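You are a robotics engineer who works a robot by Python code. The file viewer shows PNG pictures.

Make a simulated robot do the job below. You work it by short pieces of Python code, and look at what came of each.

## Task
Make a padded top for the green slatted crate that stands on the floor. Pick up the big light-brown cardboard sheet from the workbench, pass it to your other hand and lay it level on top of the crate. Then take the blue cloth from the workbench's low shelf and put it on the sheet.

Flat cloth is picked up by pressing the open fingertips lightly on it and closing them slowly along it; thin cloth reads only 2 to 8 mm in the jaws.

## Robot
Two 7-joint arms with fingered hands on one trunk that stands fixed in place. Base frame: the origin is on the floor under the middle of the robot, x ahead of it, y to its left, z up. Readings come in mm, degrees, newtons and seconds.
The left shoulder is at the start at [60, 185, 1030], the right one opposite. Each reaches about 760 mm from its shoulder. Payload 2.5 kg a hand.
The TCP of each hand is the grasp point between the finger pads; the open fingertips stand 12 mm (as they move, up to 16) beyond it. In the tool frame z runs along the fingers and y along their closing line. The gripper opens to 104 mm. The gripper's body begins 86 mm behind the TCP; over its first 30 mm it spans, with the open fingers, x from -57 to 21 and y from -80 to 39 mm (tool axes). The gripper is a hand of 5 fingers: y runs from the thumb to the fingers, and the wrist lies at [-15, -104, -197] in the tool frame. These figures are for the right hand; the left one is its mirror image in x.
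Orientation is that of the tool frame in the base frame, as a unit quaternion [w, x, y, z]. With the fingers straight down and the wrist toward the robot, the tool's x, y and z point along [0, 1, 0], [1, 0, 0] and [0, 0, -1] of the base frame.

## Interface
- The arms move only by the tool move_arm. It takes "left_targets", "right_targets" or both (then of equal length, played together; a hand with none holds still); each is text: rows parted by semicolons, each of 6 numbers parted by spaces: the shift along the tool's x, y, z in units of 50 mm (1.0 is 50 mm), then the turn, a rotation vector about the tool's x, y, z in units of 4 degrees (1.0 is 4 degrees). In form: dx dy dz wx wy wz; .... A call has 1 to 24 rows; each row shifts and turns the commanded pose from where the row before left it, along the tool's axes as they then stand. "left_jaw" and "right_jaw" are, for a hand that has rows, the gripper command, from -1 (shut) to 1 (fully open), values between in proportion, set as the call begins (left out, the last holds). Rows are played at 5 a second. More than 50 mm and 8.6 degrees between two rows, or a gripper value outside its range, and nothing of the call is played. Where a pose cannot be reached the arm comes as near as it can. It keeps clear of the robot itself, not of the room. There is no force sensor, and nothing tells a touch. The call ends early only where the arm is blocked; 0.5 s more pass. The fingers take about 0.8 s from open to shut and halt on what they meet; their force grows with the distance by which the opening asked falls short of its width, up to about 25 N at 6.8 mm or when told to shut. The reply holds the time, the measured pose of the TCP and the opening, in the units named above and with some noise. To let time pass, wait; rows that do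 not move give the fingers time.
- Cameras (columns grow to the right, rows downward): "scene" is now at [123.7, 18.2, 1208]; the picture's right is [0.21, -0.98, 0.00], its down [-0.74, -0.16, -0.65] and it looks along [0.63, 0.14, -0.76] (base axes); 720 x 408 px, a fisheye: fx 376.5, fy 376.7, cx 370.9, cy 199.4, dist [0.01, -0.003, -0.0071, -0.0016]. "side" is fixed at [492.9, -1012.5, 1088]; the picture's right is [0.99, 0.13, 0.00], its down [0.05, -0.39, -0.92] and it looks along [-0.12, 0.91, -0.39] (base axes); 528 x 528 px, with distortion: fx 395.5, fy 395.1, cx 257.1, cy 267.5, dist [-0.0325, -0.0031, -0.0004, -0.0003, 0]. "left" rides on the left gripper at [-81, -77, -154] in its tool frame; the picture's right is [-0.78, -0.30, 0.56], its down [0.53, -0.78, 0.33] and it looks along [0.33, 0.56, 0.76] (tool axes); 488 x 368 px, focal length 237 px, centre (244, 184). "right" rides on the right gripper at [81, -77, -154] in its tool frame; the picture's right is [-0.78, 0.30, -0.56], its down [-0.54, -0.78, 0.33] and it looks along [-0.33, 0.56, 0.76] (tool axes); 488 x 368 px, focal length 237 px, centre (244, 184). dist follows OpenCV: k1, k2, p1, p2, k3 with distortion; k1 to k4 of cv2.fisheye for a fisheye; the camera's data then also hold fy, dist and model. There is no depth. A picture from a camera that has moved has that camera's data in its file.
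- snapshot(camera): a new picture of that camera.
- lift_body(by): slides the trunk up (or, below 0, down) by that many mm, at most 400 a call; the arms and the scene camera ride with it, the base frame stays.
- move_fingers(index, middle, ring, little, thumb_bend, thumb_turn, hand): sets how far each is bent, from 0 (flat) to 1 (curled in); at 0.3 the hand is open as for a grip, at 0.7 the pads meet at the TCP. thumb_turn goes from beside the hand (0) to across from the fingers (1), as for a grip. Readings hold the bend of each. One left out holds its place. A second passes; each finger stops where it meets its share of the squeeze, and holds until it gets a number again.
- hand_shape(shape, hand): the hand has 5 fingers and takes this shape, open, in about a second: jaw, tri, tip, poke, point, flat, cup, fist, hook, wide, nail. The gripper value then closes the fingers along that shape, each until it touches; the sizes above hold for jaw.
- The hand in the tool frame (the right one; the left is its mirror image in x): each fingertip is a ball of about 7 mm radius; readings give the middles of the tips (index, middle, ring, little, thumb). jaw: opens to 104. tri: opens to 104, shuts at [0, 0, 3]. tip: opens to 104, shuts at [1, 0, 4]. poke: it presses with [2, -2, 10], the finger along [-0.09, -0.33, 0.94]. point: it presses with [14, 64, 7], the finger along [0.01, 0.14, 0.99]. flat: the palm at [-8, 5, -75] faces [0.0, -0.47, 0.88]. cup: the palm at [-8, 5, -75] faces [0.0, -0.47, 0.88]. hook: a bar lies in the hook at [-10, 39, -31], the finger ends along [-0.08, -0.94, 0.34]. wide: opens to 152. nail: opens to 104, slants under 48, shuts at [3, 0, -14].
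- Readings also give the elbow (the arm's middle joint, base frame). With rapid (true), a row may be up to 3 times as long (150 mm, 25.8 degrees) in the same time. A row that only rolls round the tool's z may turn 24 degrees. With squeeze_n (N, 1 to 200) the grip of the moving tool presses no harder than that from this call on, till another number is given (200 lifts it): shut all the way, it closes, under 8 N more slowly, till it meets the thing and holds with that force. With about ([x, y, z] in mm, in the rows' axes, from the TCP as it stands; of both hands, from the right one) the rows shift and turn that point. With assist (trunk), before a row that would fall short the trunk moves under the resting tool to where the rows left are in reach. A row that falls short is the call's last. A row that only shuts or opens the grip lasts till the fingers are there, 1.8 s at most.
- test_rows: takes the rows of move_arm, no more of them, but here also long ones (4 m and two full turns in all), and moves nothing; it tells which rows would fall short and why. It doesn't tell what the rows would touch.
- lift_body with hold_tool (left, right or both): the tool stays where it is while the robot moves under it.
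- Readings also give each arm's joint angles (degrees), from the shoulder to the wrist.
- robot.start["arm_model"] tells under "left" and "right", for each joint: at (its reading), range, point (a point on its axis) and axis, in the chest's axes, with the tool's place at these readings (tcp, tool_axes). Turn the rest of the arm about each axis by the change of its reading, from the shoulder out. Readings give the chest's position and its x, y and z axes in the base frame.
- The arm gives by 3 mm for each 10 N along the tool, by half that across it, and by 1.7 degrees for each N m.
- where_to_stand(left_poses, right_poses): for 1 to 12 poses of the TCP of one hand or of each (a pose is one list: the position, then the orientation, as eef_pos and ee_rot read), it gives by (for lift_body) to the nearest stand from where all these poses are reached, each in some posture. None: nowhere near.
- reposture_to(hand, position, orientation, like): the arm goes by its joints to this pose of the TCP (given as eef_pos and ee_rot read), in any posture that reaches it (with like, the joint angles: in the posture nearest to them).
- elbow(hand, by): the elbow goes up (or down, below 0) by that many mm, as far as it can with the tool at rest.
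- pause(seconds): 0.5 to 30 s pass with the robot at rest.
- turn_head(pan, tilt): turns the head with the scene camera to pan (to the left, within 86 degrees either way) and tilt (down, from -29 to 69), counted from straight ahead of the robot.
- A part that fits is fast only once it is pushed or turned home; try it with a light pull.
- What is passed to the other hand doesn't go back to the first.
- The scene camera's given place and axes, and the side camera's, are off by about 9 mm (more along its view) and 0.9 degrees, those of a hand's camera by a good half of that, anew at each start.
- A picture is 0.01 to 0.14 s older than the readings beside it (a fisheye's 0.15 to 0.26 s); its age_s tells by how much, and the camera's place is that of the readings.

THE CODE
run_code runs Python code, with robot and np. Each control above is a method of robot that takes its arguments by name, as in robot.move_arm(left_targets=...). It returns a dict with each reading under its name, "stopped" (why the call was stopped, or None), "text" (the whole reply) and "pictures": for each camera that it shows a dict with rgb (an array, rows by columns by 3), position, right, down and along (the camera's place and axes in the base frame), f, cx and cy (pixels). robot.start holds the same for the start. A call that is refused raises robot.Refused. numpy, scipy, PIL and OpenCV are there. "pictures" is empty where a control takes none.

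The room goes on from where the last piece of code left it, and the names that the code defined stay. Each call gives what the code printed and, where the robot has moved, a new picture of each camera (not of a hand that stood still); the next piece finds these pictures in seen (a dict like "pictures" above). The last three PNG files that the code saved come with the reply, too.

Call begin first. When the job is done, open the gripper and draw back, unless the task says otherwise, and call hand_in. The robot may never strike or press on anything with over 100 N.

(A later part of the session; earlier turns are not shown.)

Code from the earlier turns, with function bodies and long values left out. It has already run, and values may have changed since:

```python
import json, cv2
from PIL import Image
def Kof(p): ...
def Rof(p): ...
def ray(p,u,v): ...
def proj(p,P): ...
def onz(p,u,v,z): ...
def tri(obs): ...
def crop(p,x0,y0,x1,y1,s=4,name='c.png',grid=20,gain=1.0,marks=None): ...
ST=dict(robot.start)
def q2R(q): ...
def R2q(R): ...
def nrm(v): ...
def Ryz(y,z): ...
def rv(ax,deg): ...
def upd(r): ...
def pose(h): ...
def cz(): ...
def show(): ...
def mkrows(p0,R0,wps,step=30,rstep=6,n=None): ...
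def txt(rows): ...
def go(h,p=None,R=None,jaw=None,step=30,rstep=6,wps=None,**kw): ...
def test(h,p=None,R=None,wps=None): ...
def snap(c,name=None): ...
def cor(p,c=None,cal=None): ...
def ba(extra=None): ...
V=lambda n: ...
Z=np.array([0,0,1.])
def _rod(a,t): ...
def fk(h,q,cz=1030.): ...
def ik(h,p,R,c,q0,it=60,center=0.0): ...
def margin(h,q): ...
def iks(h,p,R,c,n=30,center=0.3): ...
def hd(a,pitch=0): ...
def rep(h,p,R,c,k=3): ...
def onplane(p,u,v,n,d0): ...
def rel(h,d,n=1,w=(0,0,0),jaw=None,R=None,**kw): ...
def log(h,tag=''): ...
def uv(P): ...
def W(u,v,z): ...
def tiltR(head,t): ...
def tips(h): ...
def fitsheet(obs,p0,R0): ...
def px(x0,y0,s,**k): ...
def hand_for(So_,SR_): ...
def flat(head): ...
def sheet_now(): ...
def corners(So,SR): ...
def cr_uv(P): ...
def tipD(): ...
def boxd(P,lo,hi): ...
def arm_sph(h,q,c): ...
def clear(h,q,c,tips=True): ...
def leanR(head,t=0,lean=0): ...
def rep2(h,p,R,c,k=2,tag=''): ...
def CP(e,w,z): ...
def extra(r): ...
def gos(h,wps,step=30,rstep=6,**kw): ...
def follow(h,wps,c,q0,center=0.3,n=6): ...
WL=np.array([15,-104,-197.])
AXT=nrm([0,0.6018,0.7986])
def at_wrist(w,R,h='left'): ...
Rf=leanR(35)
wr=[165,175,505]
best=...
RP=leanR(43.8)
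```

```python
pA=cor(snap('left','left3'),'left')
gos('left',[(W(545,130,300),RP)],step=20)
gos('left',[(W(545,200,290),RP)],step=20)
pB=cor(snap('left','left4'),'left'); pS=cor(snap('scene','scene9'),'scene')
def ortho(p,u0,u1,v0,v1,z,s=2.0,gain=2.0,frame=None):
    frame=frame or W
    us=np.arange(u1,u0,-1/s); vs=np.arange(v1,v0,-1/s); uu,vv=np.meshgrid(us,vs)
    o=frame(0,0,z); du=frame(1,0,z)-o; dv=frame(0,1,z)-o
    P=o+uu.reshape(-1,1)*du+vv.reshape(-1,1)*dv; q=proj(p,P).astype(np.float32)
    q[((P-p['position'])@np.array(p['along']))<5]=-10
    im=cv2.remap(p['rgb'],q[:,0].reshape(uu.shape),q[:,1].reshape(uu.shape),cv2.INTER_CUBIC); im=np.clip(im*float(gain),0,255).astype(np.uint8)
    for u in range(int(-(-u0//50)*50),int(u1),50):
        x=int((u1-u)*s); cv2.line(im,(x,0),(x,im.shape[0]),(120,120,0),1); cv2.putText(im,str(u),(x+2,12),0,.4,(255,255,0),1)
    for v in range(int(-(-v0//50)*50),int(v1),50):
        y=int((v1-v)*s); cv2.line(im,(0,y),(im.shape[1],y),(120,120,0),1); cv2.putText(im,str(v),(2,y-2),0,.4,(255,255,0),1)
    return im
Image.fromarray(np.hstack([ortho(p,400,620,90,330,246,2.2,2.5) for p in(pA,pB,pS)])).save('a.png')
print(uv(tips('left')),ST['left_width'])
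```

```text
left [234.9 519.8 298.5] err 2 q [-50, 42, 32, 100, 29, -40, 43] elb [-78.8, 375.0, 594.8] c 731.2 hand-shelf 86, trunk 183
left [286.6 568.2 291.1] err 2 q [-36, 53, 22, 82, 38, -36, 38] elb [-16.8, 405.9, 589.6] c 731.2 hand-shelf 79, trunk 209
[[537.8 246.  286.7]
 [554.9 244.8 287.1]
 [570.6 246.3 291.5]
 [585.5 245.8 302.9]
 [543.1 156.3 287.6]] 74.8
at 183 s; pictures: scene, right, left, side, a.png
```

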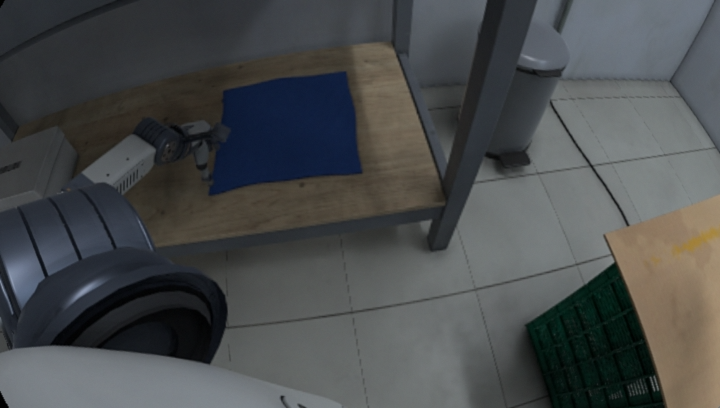

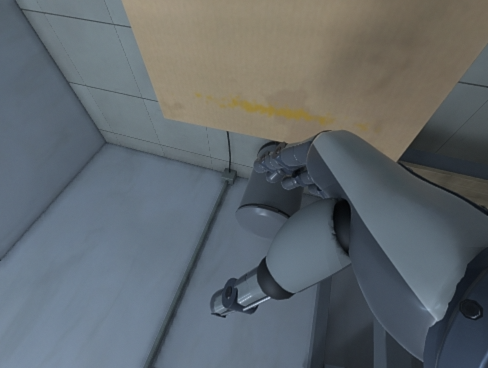

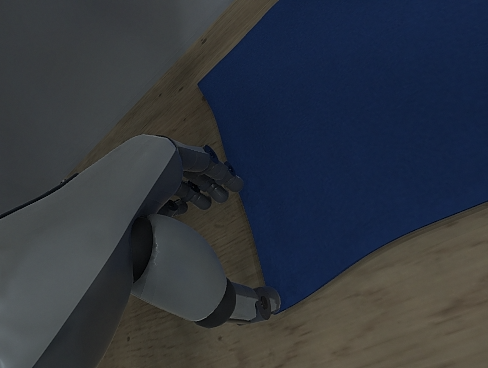

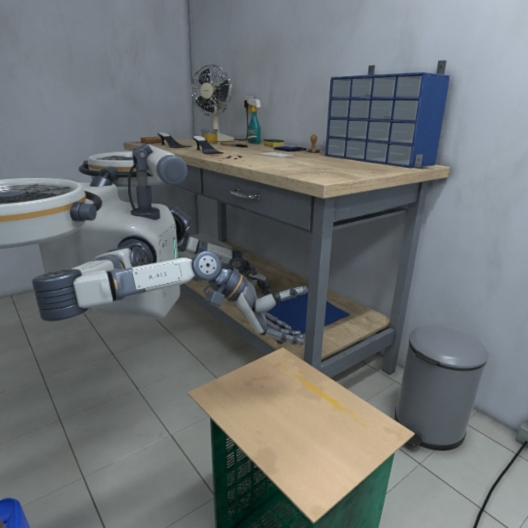

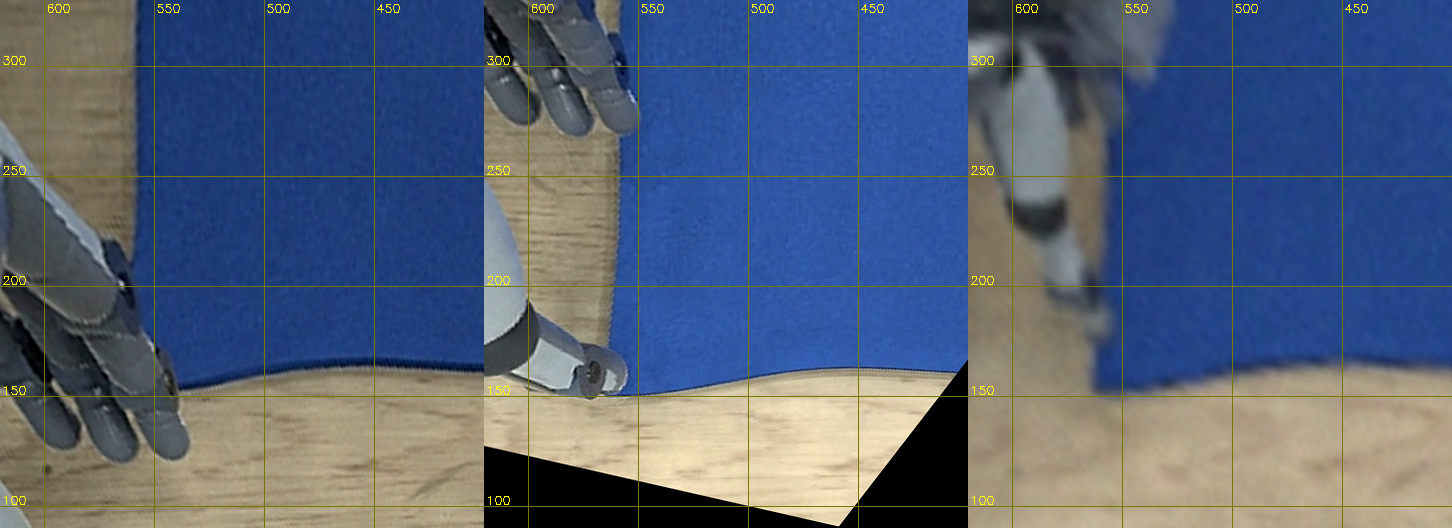

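```python
RP=leanR(43.8,0.5)
gos('left',[(W(535,209,265),RP)],step=8)
z0v=pose('left')[1][:,2].copy(); zc=265
for i in range(9):
    rel('left',-Z*1.5,R=RP); zc-=1.5; p,R=pose('left'); dv=np.degrees(np.linalg.norm(R[:,2]-z0v))
    print('%.1f'%zc,uv(p),'tilt %.2f'%dv,ST['left_width'],ST['left_fingertips'][1],ST['left_fingertips'][4])
    if dv>0.33: break
```

```text
left [297.  566.2 265.4] err 2 q [-28, 51, 15, 76, 34, -34, 38] elb [-0.5, 395.5, 569.7] c 731.2 hand-shelf 52, trunk 202
263.5 [535.5 207.7 263. ] tilt 0.23 74.8 [11.1, 43.5, 3.9] [-0.7, -45.0, 3.5]
262.0 [535.6 206.7 262.1] tilt 0.23 74.8 [11.1, 43.5, 3.9] [-0.7, -45.0, 3.5]
260.5 [535.5 207.3 260.6] tilt 0.11 74.8 [11.1, 43.5, 3.9] [-0.7, -45.0, 3.5]
259.0 [535.  207.5 260.2] tilt 0.26 75.0 [11.1, 43.5, 3.9] [-0.1, -45.6, 3.1]
257.5 [535.  207.8 259.9] tilt 0.26 74.8 [11.1, 43.5, 3.9] [-0.1, -45.6, 3.1]
256.0 [534.9 208.2 259.9] tilt 0.32 76.6 [11.1, 43.5, 3.9] [-0.1, -45.6, 3.1]
254.5 [534.9 208.5 259.5] tilt 0.32 73.3 [11.1, 43.5, 3.9] [0.7, -46.6, 3.0]
253.0 [535.6 208.7 259.9] tilt 0.00 75.1 [11.1, 45.3, 4.6] [0.7, -46.6, 3.0]
251.5 [535.5 209.  259.7] tilt 0.49 74.0 [10.6, 43.6, 3.8] [0.7, -46.6, 3.0]
at 191 s; pictures: scene, right, left, side
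```

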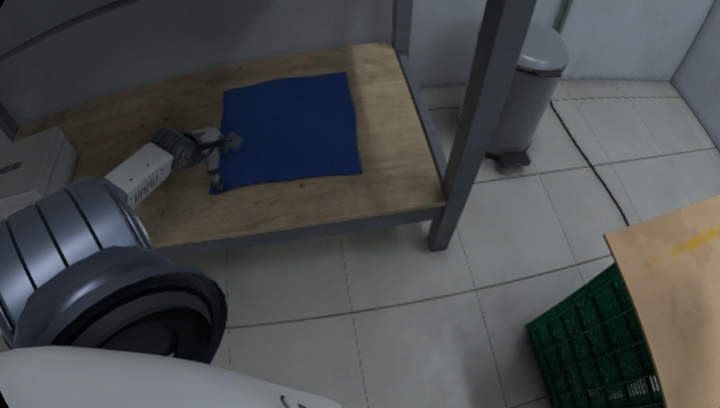

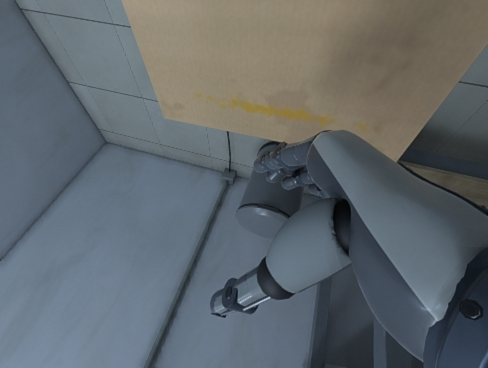

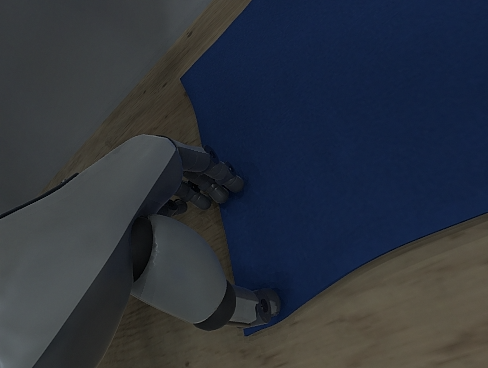

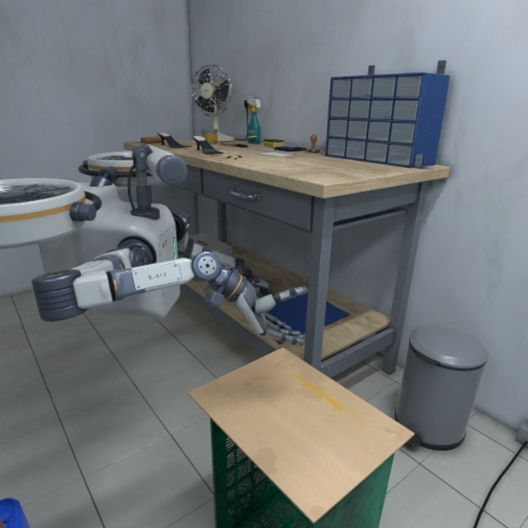

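```python
rel('left',Z*6.5,n=3,R=RP); log('left')
for j in(0.25,0.05,-0.15,-0.35):
    rel('left',[0,0,0],n=2,jaw=j); print(j,uv(pose('left')[0]),ST['left_width'])
p=snap('left'); crop(p,130,100,400,368,4,'a.png',gain=2.6)
```

```text
[296.6 567.7 259.9] z [0.006, 0.015, -1.0] w 74.4 [0.41, 0.4, 0.41, 0.42, 0.42, 0.98] [10.3, 45.9, 4.0] [-1.5, -42.9, 3.7] c 730.4
0.25 [534.9 209.7 259.7] 44.0
0.05 [534.9 209.6 260. ] 49.4
-0.15 [534.7 210.  260. ] 32.6
-0.35 [535.3 209.  259.7] 31.5
at 199 s; pictures: scene, right, left, side, a.png
```

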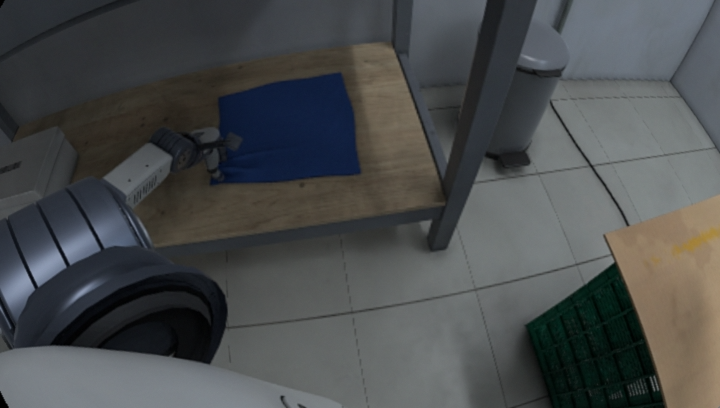

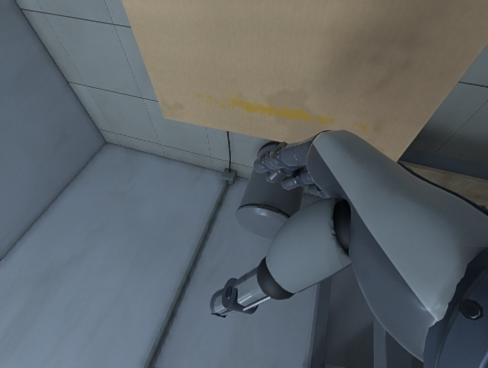

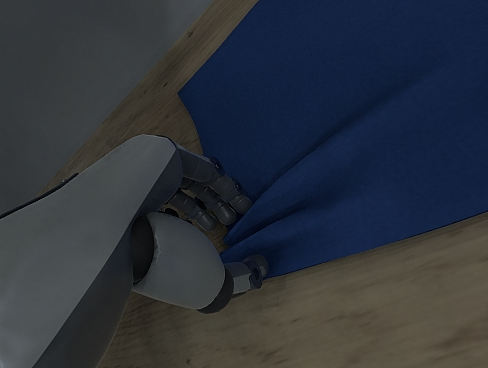

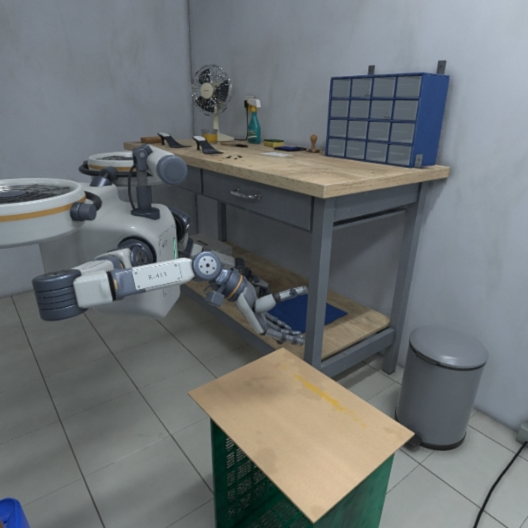

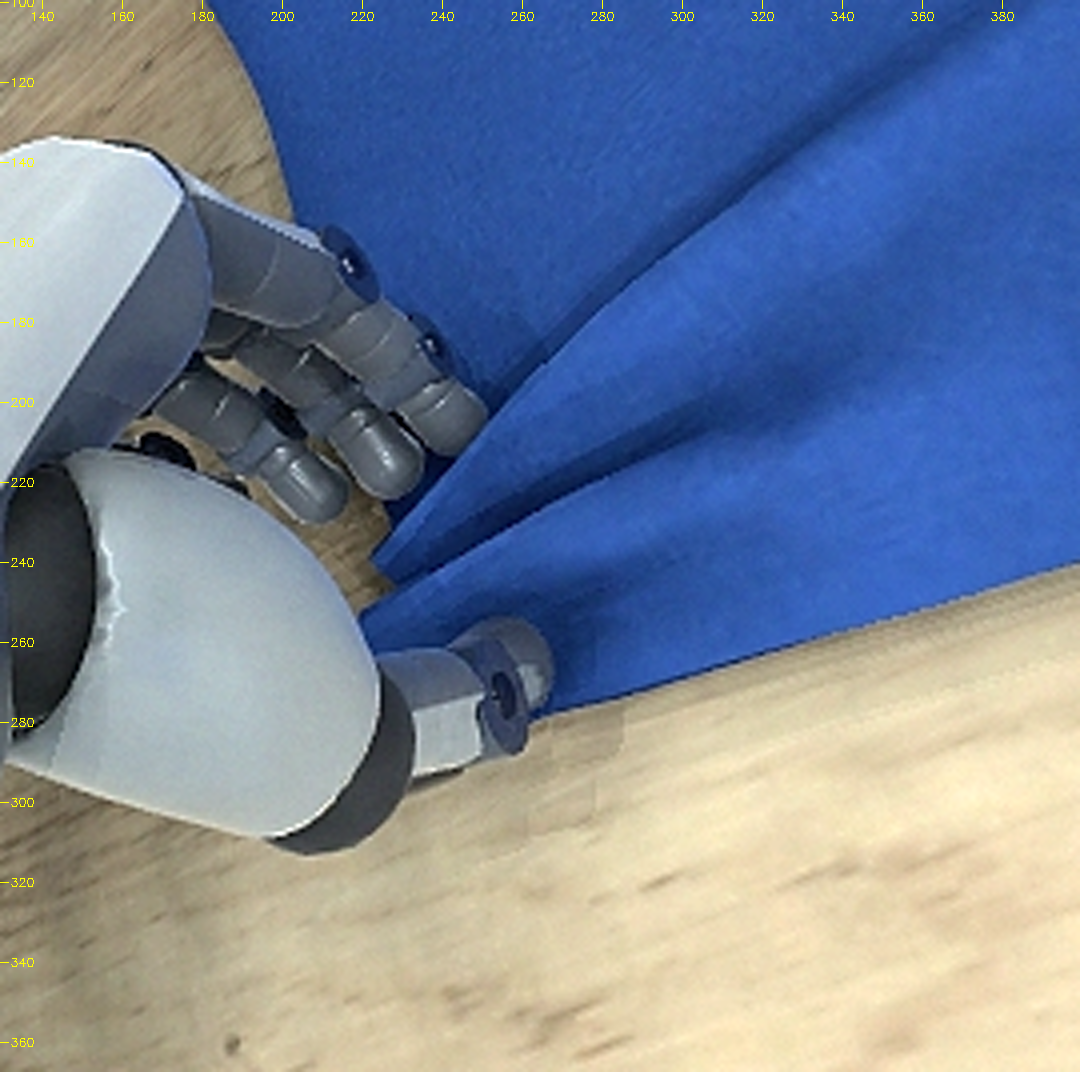

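```python
for j in(-0.55,-0.75):
    rel('left',[0,0,0],n=2,jaw=j); print(j,uv(pose('left')[0]),ST['left_width'])
rel('left',[0,0,0],n=6,jaw=-1); log('left')
rel('left',Z*12,n=4,R=RP); log('left')
rel('left',Z*40,n=6,R=RP); log('left')
p=snap('left'); crop(p,130,100,400,368,4,'a.png',gain=2.6)
```

```text
-0.55 [536.9 207.5 259.1] 20.2
-0.75 [536.7 207.3 260.1] 12.7
 [296.7 568.  259.5] z [0.006, 0.015, -1.0] w 3.4 [0.68, 0.68, 0.71, 0.71, 0.68, 1.0] [10.7, 9.4, 4.2] [-3.6, -7.6, 2.2] c 730.4
 [297.2 567.  269.3] z [0.005, 0.011, -1.0] w 1.7 [0.67, 0.69, 0.71, 0.71, 0.69, 1.0] [11.7, 8.4, 4.7] [-1.6, -7.4, 2.3] c 730.5
 [297.5 565.1 311.2] z [0.005, 0.011, -1.0] w 1.7 [0.66, 0.69, 0.71, 0.71, 0.69, 1.0] [11.7, 8.4, 4.7] [-1.6, -7.4, 2.3] c 730.5
at 207 s; pictures: scene, left, side, a.png
```

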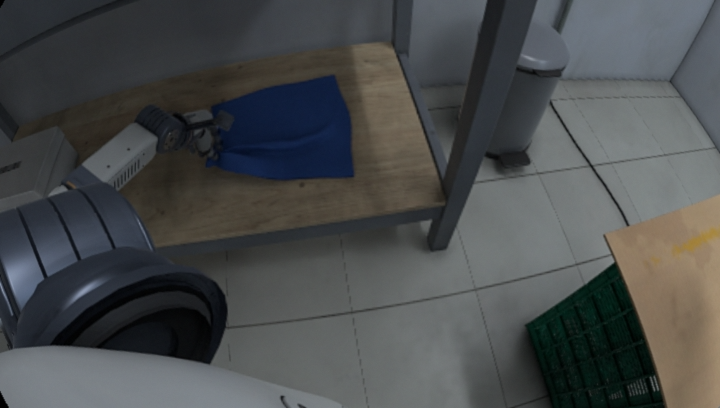

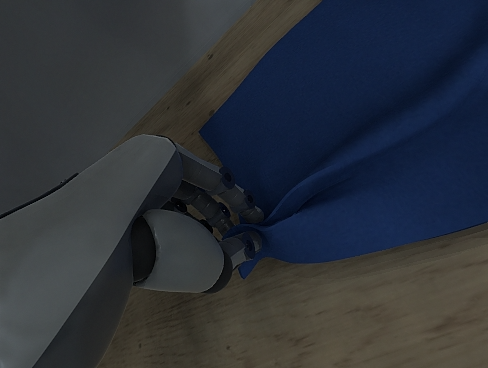

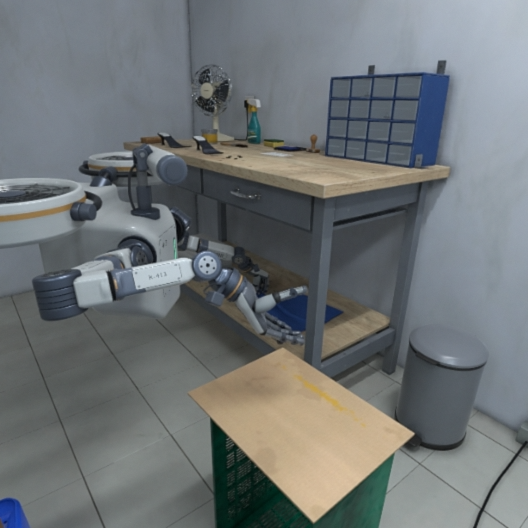

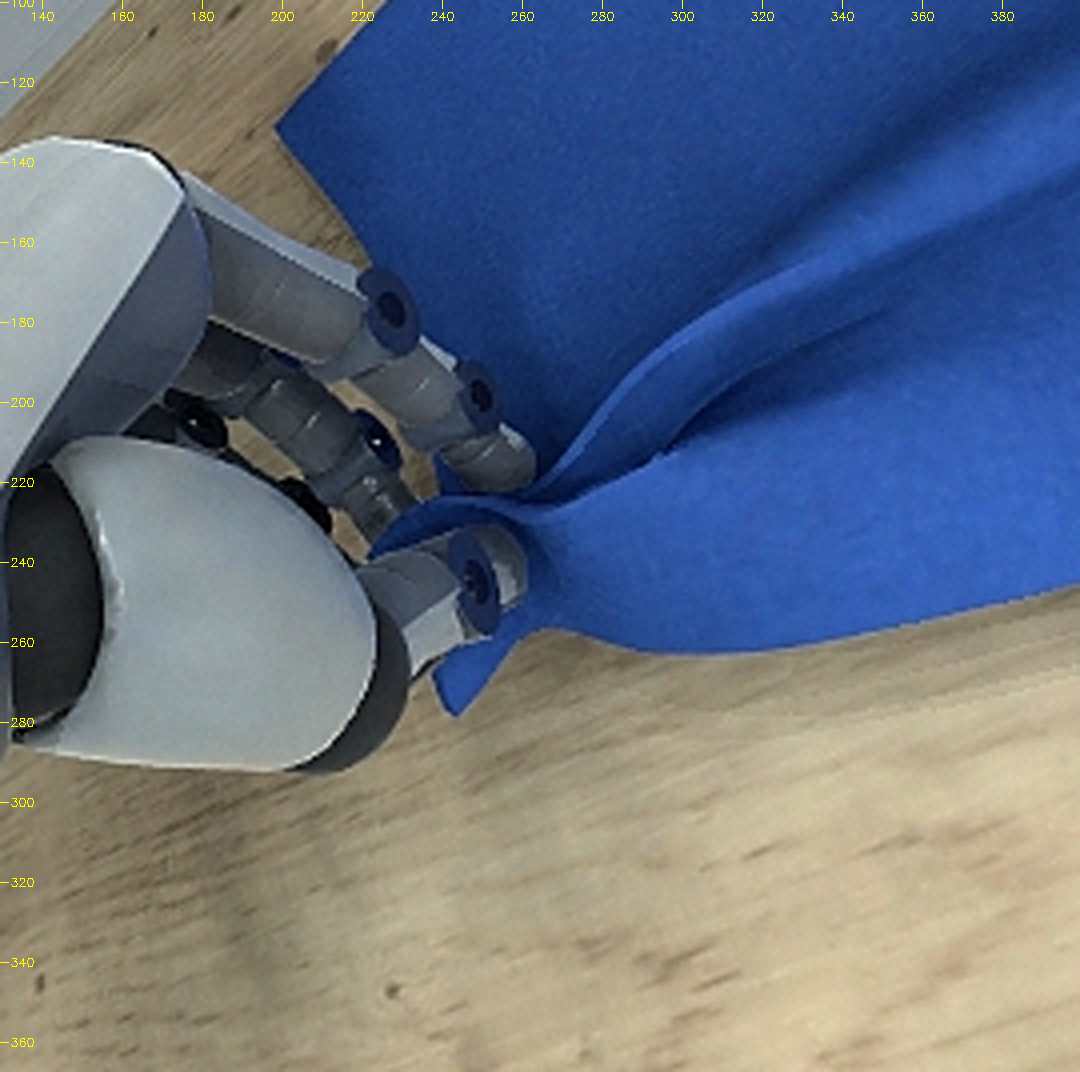

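```python
gos('left',[(W(500,150,370),RP)],step=12) and gos('left',[(W(465,85,385),RP)],step=12)
r=upd(robot.lift_body(by=70)); print(uv(pose('left')[0]),uv(ST['left_elbow']),clear('left',ST['left_joint angles'],cz()))
for by in(70,70):
    r=upd(robot.lift_body(by=by,hold_tool='left')); print(r['stopped'],cz(),uv(pose('left')[0]),'elb',uv(ST['left_elbow']),clear('left',ST['left_joint angles'],cz(),False))
log('left')
```

```text
left [277.9 502.4 370.3] err 2 q [-50, 48, 39, 112, 32, -55, 47] elb [-60.0, 391.2, 605.1] c 728.6 fore-drawer 115, trunk 198
left [259.1 431.9 383.2] err 3 q [-50, 38, 37, 130, 22, -66, 51] elb [-89.9, 359.9, 586.5] c 730.3 fore-drawer 117, trunk 172
[464.7  86.3 453.3] [ 653.1 -214.8  654.1] fore-drawer 58, trunk 171
None 866.9 [464.8  86.5 453. ] elb [ 635.1 -218.9  700.9] fore-drawer 61, trunk 156
None 941.9 [464.5  86.2 453.2] elb [ 613.  -226.7  743. ] fore-drawer 59, trunk 139
 [258.4 431.3 453.2] z [0.011, 0.006, -1.0] w 1.6 [0.66, 0.69, 0.71, 0.71, 0.69, 1.0] [10.6, 7.6, 4.1] [-3.5, -7.4, 1.3] c 941.9
at 218 s; pictures: scene, right, left, side
```

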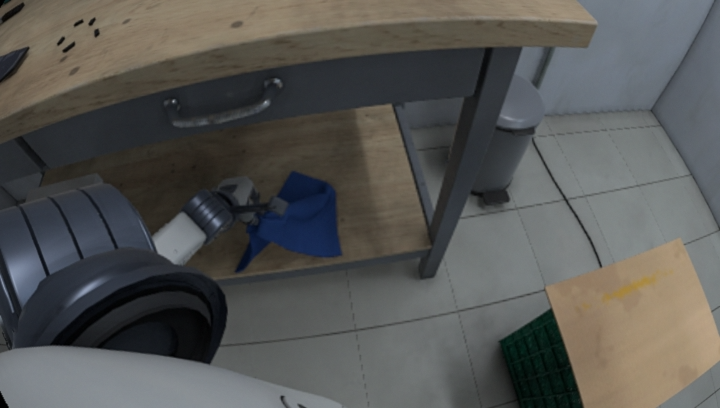

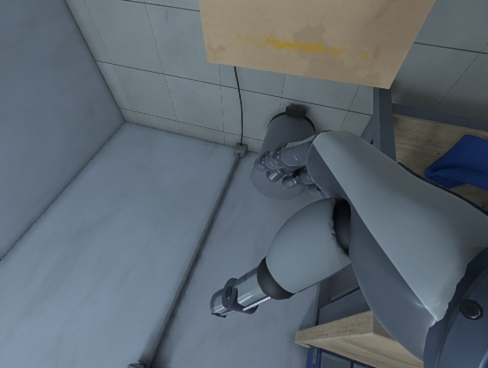

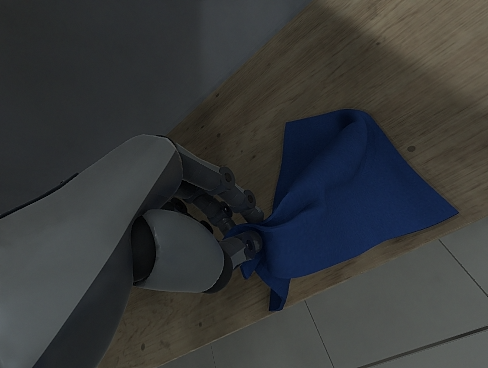

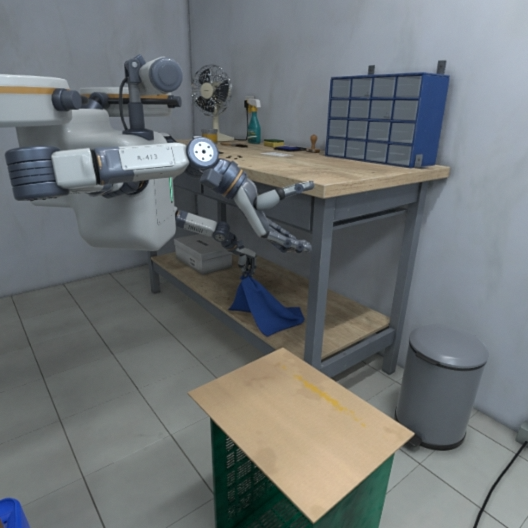

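```python
r=upd(robot.lift_body(by=70,hold_tool='left')); print(r['stopped'],cz(),'elb',uv(ST['left_elbow']),clear('left',ST['left_joint angles'],cz(),False))
wp=[(W(380,10,510),leanR(25,8)),(W(290,-50,560),leanR(8,15)),(W(200,-100,600),leanR(-8,22))]
follow('left',wp,cz(),ST['left_joint angles'],n=4); print(test('left',wps=wp))
gos('left',wp[:1],step=12,rstep=3)
```

```text
None 1008.9 elb [ 577.3 -221.3  785.4] fore-drawer 60, trunk 122
   [-36, 19, 12, 99, -8, -32, 47] elb [ 581. -262.  791.] fore-handle 82, trunk 101
   [-42, 17, 7, 109, -16, -31, 49] elb [ 592. -284.  805.] fore-handle 94, trunk 95
   [-45, 21, -2, 116, -27, -32, 56] elb [ 605. -280.  815.] hand-drawer 88, trunk 105
   [-43, 30, -15, 121, -39, -38, 68] elb [ 619. -242.  822.] hand-drawer 87, trunk 69
   [-30, 44, -37, 124, -46, -49, 81] elb [ 612. -166.  824.] hand-drawer 96, trunk 42
   [-18, 45, -50, 125, -47, -52, 79] elb [ 588. -138.  813.] upper-top 82, trunk 19
every row is in reach
left fingertips at the last pose, as now bent (base frame): [[316.0, 98.0, 600.0], [317.0, 120.0, 599.0], [311.0, 137.0, 600.0], [312.0, 152.0, 612.0], [300.0, 109.0, 595.0]]
left [261.7 317.3 511. ] err 1 q [-42, 16, 7, 110, -15, -32, 46] elb [-96.3, 261.6, 802.2] c 1008.9 fore-handle 92, trunk 92
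at 224 s; pictures: scene, right, left, side
```

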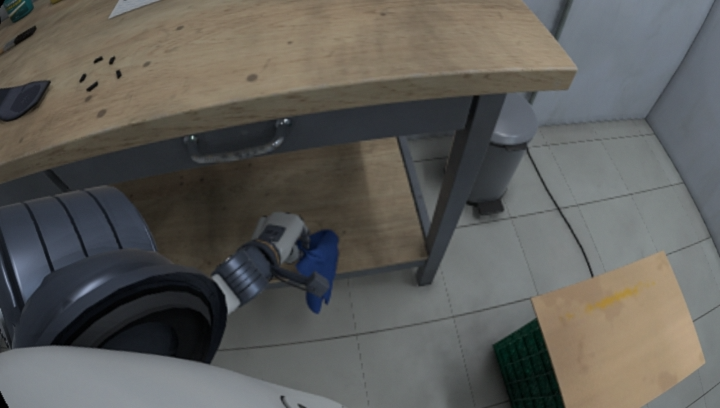

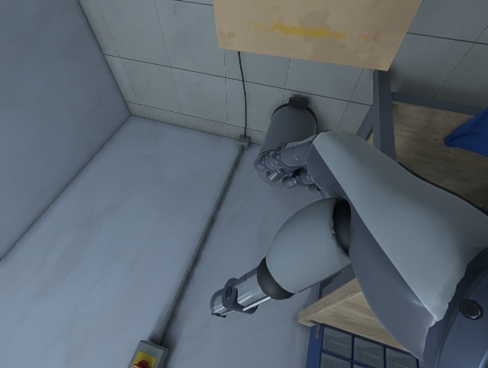

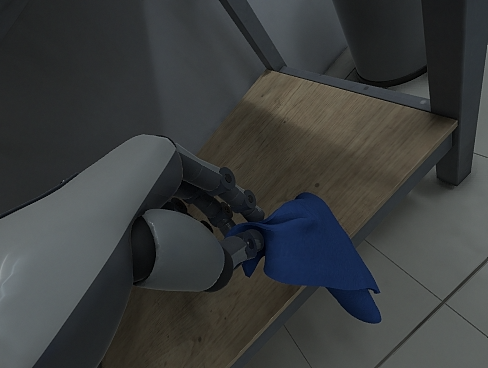

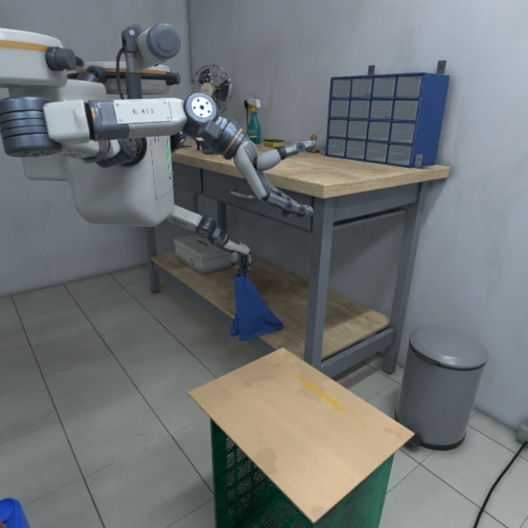

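```python
gos('left',[(W(290,-50,550),leanR(8,15)),(W(190,-105,570),leanR(-8,22))],step=12,rstep=3)
S_=arm_sph('left',ST['left_joint angles'],cz()); vm=max(uv(s[0])[1]+s[1] for s in S_[:-5]); print('max v',vm)
if vm<-35:
    upd(robot.lift_body(by=390)); show()
upd(robot.turn_head(pan=0,tilt=65))
```

```text
left [309.9 100.4 571.3] err 1 q [-39, 10, -17, 117, -32, -21, 33] elb [-90.1, 227.4, 790.9] c 1009.9 hand-drawer 129, trunk 39
max v -53.42573072103751
left [309.8 100.8 959.7] y [0.92, -0.13, 0.38] z [0.37, -0.05, -0.93] w 0.1 q [-38.7, 9.9, -16.8, 117.1, -32.1, -21.4, 33.5] elb [-88.8, 224.5, 1177.6]
right [ 488.  -301.1 1357.3] y [0.0, 0.0, -1.0] z [0.98, 0.18, 0.0] w 95.6 q [16.2, 100.1, -6.7, 126.0, 76.3, -44.8, -144.8] elb [63.6, -449.7, 1449.1]
chest [0.7, 0.3, 1398.8] t 236.1 stopped None
at 237 s; pictures: scene, right, left, side
```

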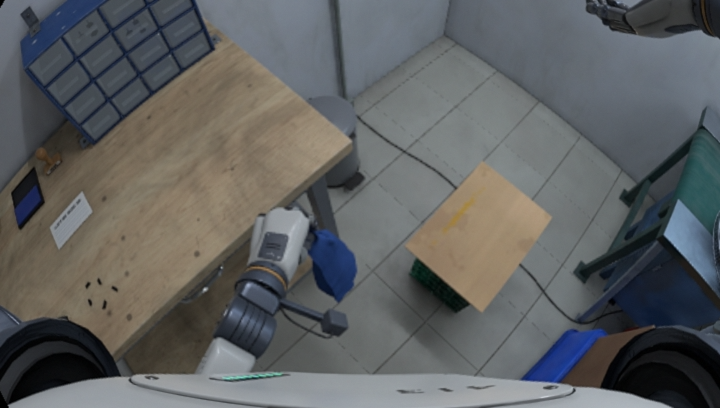

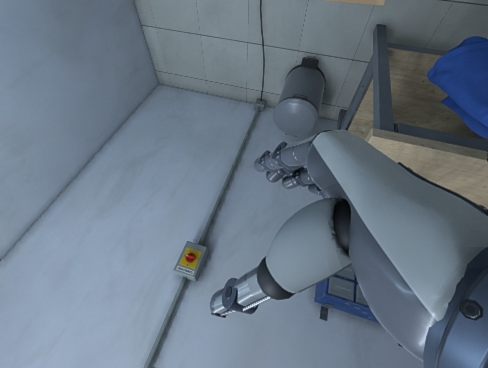

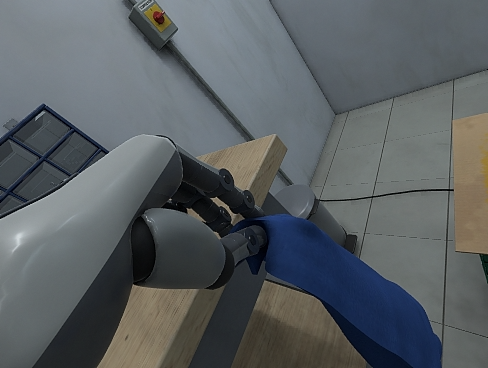

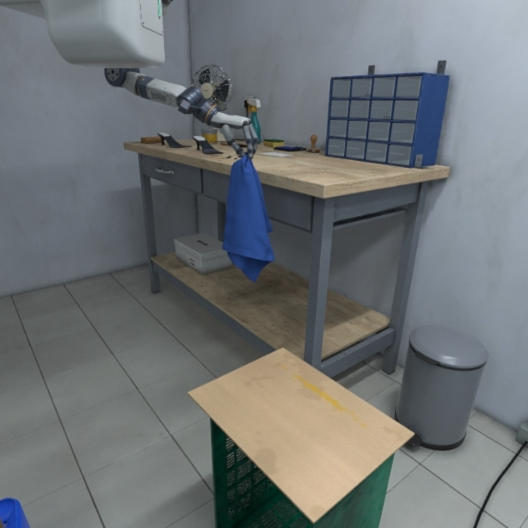

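```python
gos('left',[([400,-30,1010],leanR(-20,25)),([480,-120,1060],leanR(-28,25))],step=14,rstep=3)
r=upd(robot.lift_body(by=-170,hold_tool='left')); print(r['stopped']); show(); log('left')
upd(robot.turn_head(pan=-15,tilt=52))
ps=cor(snap('scene'),'scene'); pd=cor(snap('side'),'side'); pl=cor(snap('left'),'left')
crop(ps,230,40,530,340,3.5,'a.png',gain=1.8); crop(pd,230,80,390,300,5,'b.png',gain=1.6); crop(pl,130,100,488,368,3,'c.png',gain=1.8)
```

```text
left [ 479.  -119.7 1061.6] err 2 q [18, -1, -46, 92, -12, -47, 28] elb [155.2, 165.7, 1153.1] c 1399.2 hand-top 232, trunk 15
None
left [ 480.1 -119.4 1061.7] y [0.8, -0.42, 0.43] z [0.38, -0.2, -0.9] w 0.1 q [34.4, -7.5, -42.1, 108.6, -1.8, -79.5, 21.1] elb [223.0, 138.3, 1019.0]
right [ 488.8 -301.3 1189.3] y [-0.0, 0.0, -1.0] z [0.98, 0.18, 0.0] w 95.6 q [16.8, 100.1, -7.2, 126.1, 76.2, -44.9, -144.8] elb [65.5, -452.5, 1281.5]
chest [1.0, -0.3, 1230.0] t 247.5 stopped None
 [ 480.1 -119.4 1061.7] z [0.377, -0.199, -0.904] w 0.1 [0.63, 0.71, 0.72, 0.72, 0.7, 0.98] [12.0, 3.2, 3.0] [-8.0, -4.4, 2.5] c 1230.0
at 249 s; pictures: scene, right, left, side, a.png, b.png, c.png
```

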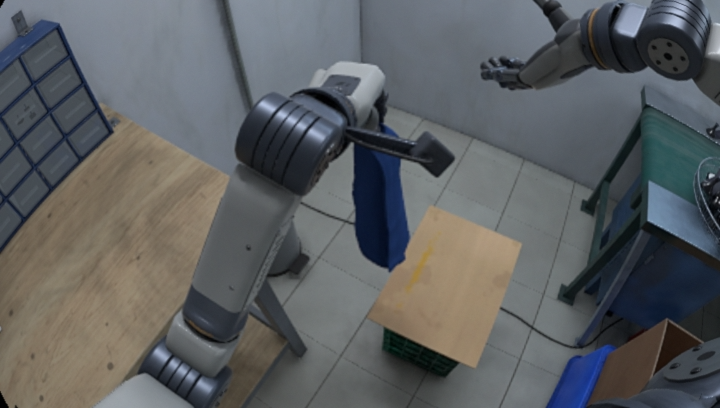

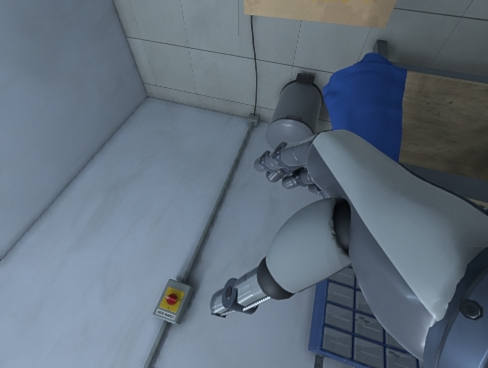

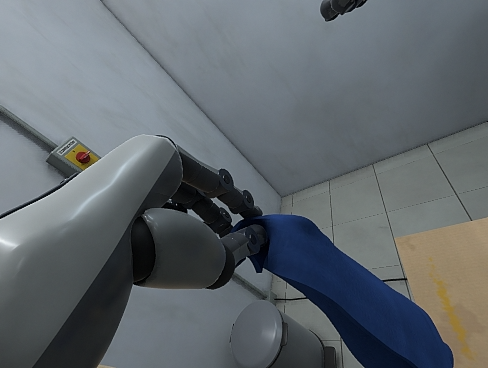

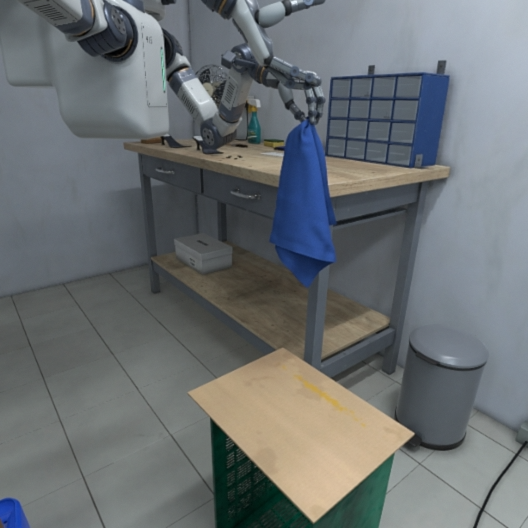

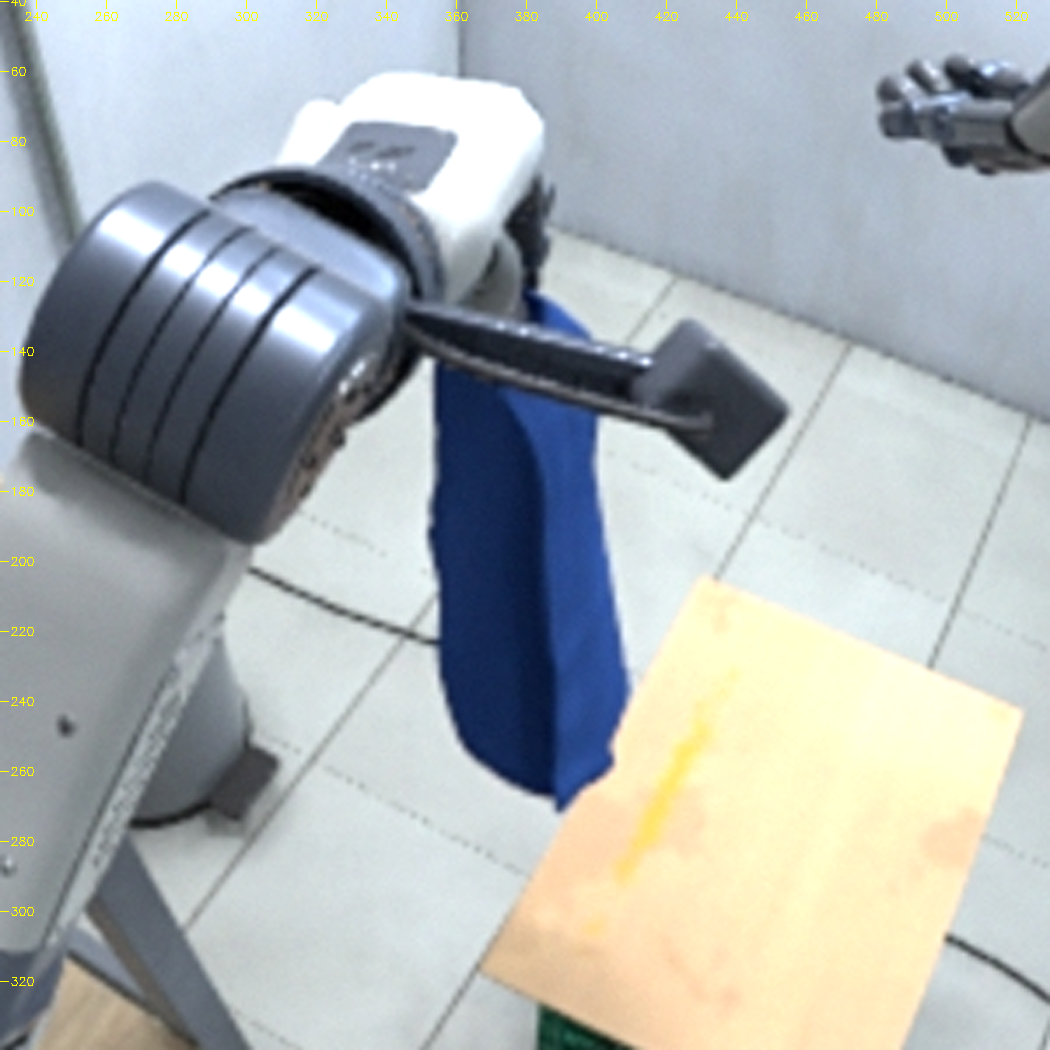

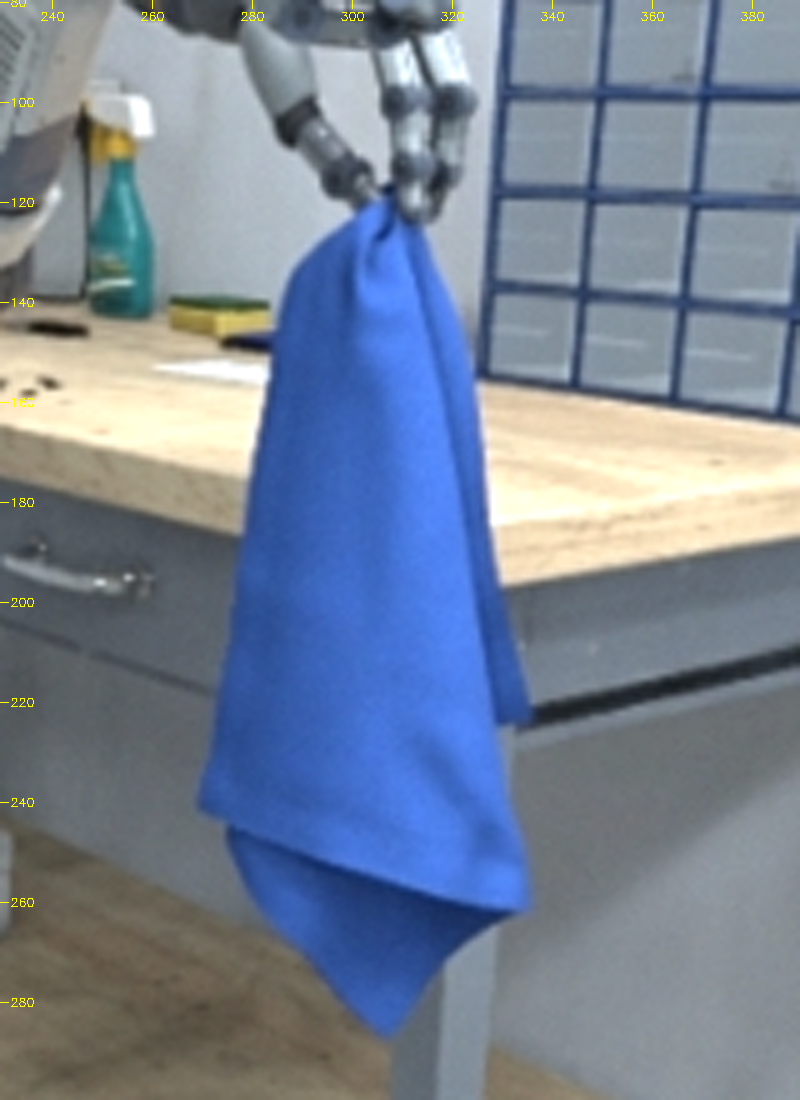

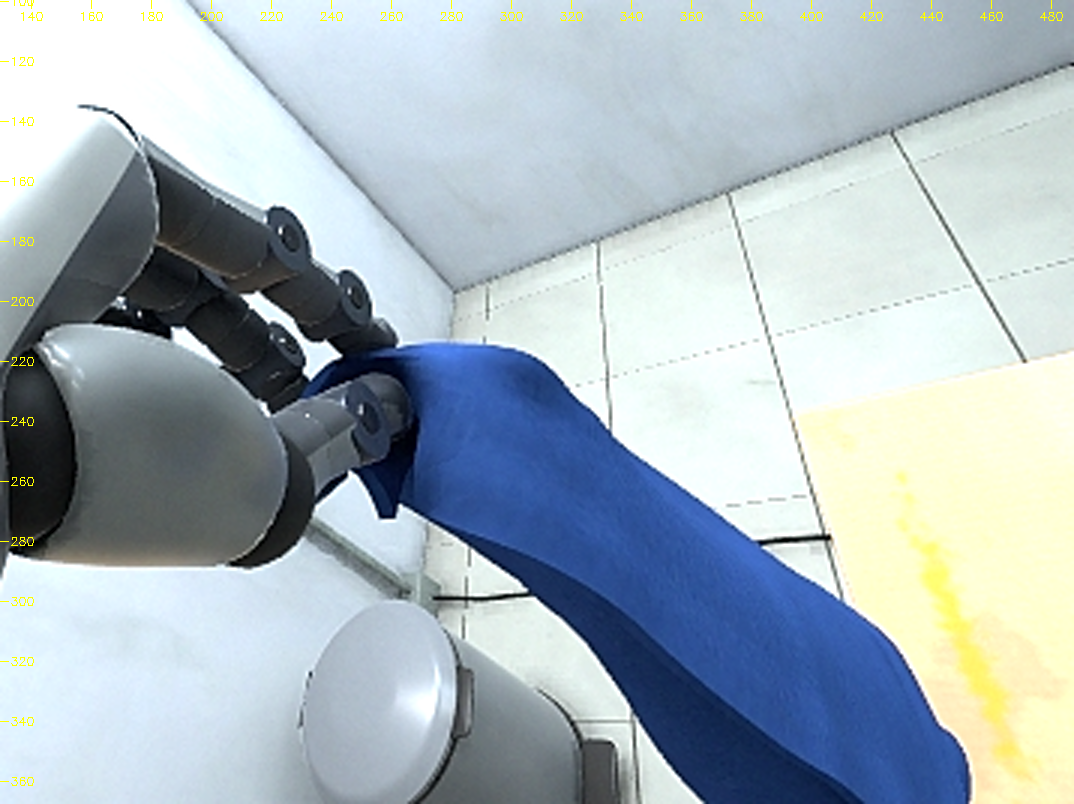

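```python
print(ST['left_fingertips'])
Kc,e=tri([(pd,269.3,241.3),(ps,388.6,271.5)]); print('corner',Kc,e,np.linalg.norm(Kc-pose('left')[0]))
for q in((409.8,236.6),(404.5,257.5)):
    F,e=tri([(pd,335.7,261.3),(ps,*q)]); print('fold',F,e)
print('2nd layer',tri([(pd,275,246),(ps,362,257)]),tri([(pd,275,246),(ps,356,240)]))
def side_grip(head,pitch=0):
    z=np.array([np.cos(np.radians(head))*np.cos(np.radians(pitch)),np.sin(np.radians(head))*np.cos(np.radians(pitch)),-np.sin(np.radians(pitch))])
    return Ryz([np.sin(np.radians(head)),-np.cos(np.radians(head)),0],z)
for c in(1230,1150):
  for hdg,pt in((0,0),(0,20),(15,20)):
    rep2('right',Kc+[18,0,18],side_grip(hdg,pt),c,1,'%d %d'%(hdg,pt))
```

```text
[[-10.7, 12.8, 6.2], [12.0, 3.2, 3.0], [27.2, -0.2, -0.1], [42.3, 1.4, -12.1], [-8.0, -4.4, 2.5]]
corner [ 405.1 -134.6  792.2] [0.9 0.9] 279.03416094427706
fold [ 527.2 -202.1  757.5] [37.5 37.5]
fold [ 511.9 -181.4  742.9] [55.6 55.6]
2nd layer (array([ 432.2, -101.5,  778.8]), array([18.7, 18.7])) (array([ 445.6, -101.5,  788.6]), array([34.7, 34.7]))
0 0 right 1230 [-3, -7, -29, 54, 69, 75, 37] m16 elb [  61. -144.  962.] hand-top 207, trunk -6
0 20 right 1230 [-4, 5, -43, 79, 104, 78, 2] m28 elb [  55. -195.  960.] cam-top 192, trunk 36
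15 20 right 1230 [-10, 14, -40, 88, 103, 61, 1] m37 elb [  29. -238.  966.] hand-top 220, trunk 69
0 0 right 1150 [-15, -8, -24, 84, 68, 64, 19] m15 elb [   8. -140.  888.] hand-top 207, trunk -10
0 20 right 1150 [-17, -8, -26, 101, 93, 63, -19] m15 elb [  -3. -140.  891.] cam-top 192, trunk -10
15 20 right 1150 [-15, 15, -36, 109, -70, -63, 161] m11 elb [   8. -243.  891.] hand-top 220, trunk 31
at 249 s; pictures: none, as the robot has not moved
```

```python
rel('left',[0,0,0],n=2,squeeze_n=10); print(ST['left_fingertips'],ST['left_bend'],ST['left_width'])
o,d1=ray(pd,269.3,241.3); _,d2=ray(pd,335.7,261.3); n_=np.cross(d1,d2)
for q in((404.5,257.5),(398,263.5)):
    F=onplane(ps,*q,n_,n_@o); print(F,np.degrees(np.arctan2(*(F-Kc)[[1,0]])))
for hdg,tl in((5,15),(15,10)):
    print(hdg,test('left',[500,-100,1040],leanR(hdg,tl)))
p=snap('left'); crop(p,130,130,360,330,4.5,'c.png',gain=1.8)
```

```text
[[-6.6, 13.0, 6.8], [12.0, 3.2, 3.0], [26.9, -0.9, 0.3], [42.3, 1.4, -12.1], [-7.1, -4.7, 1.6]] [0.61, 0.71, 0.72, 0.72, 0.72, 0.99] 0.1
[ 421.9 -167.8  799.3] -63.147831313420944
[ 415.  -154.   796.1] -62.822023822277764
5 every row is in reach
left fingertips at the last pose, as now bent (base frame): [[515.0, -105.0, 1038.0], [503.0, -87.0, 1039.0], [497.0, -72.0, 1041.0], [495.0, -58.0, 1053.0], [496.0, -107.0, 1038.0]]
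15 every row is in reach
left fingertips at the last pose, as now bent (base frame): [[515.0, -102.0, 1037.0], [500.0, -87.0, 1038.0], [492.0, -73.0, 1041.0], [489.0, -59.0, 1053.0], [497.0, -107.0, 1038.0]]
at 252 s; pictures: scene, side, c.png
```

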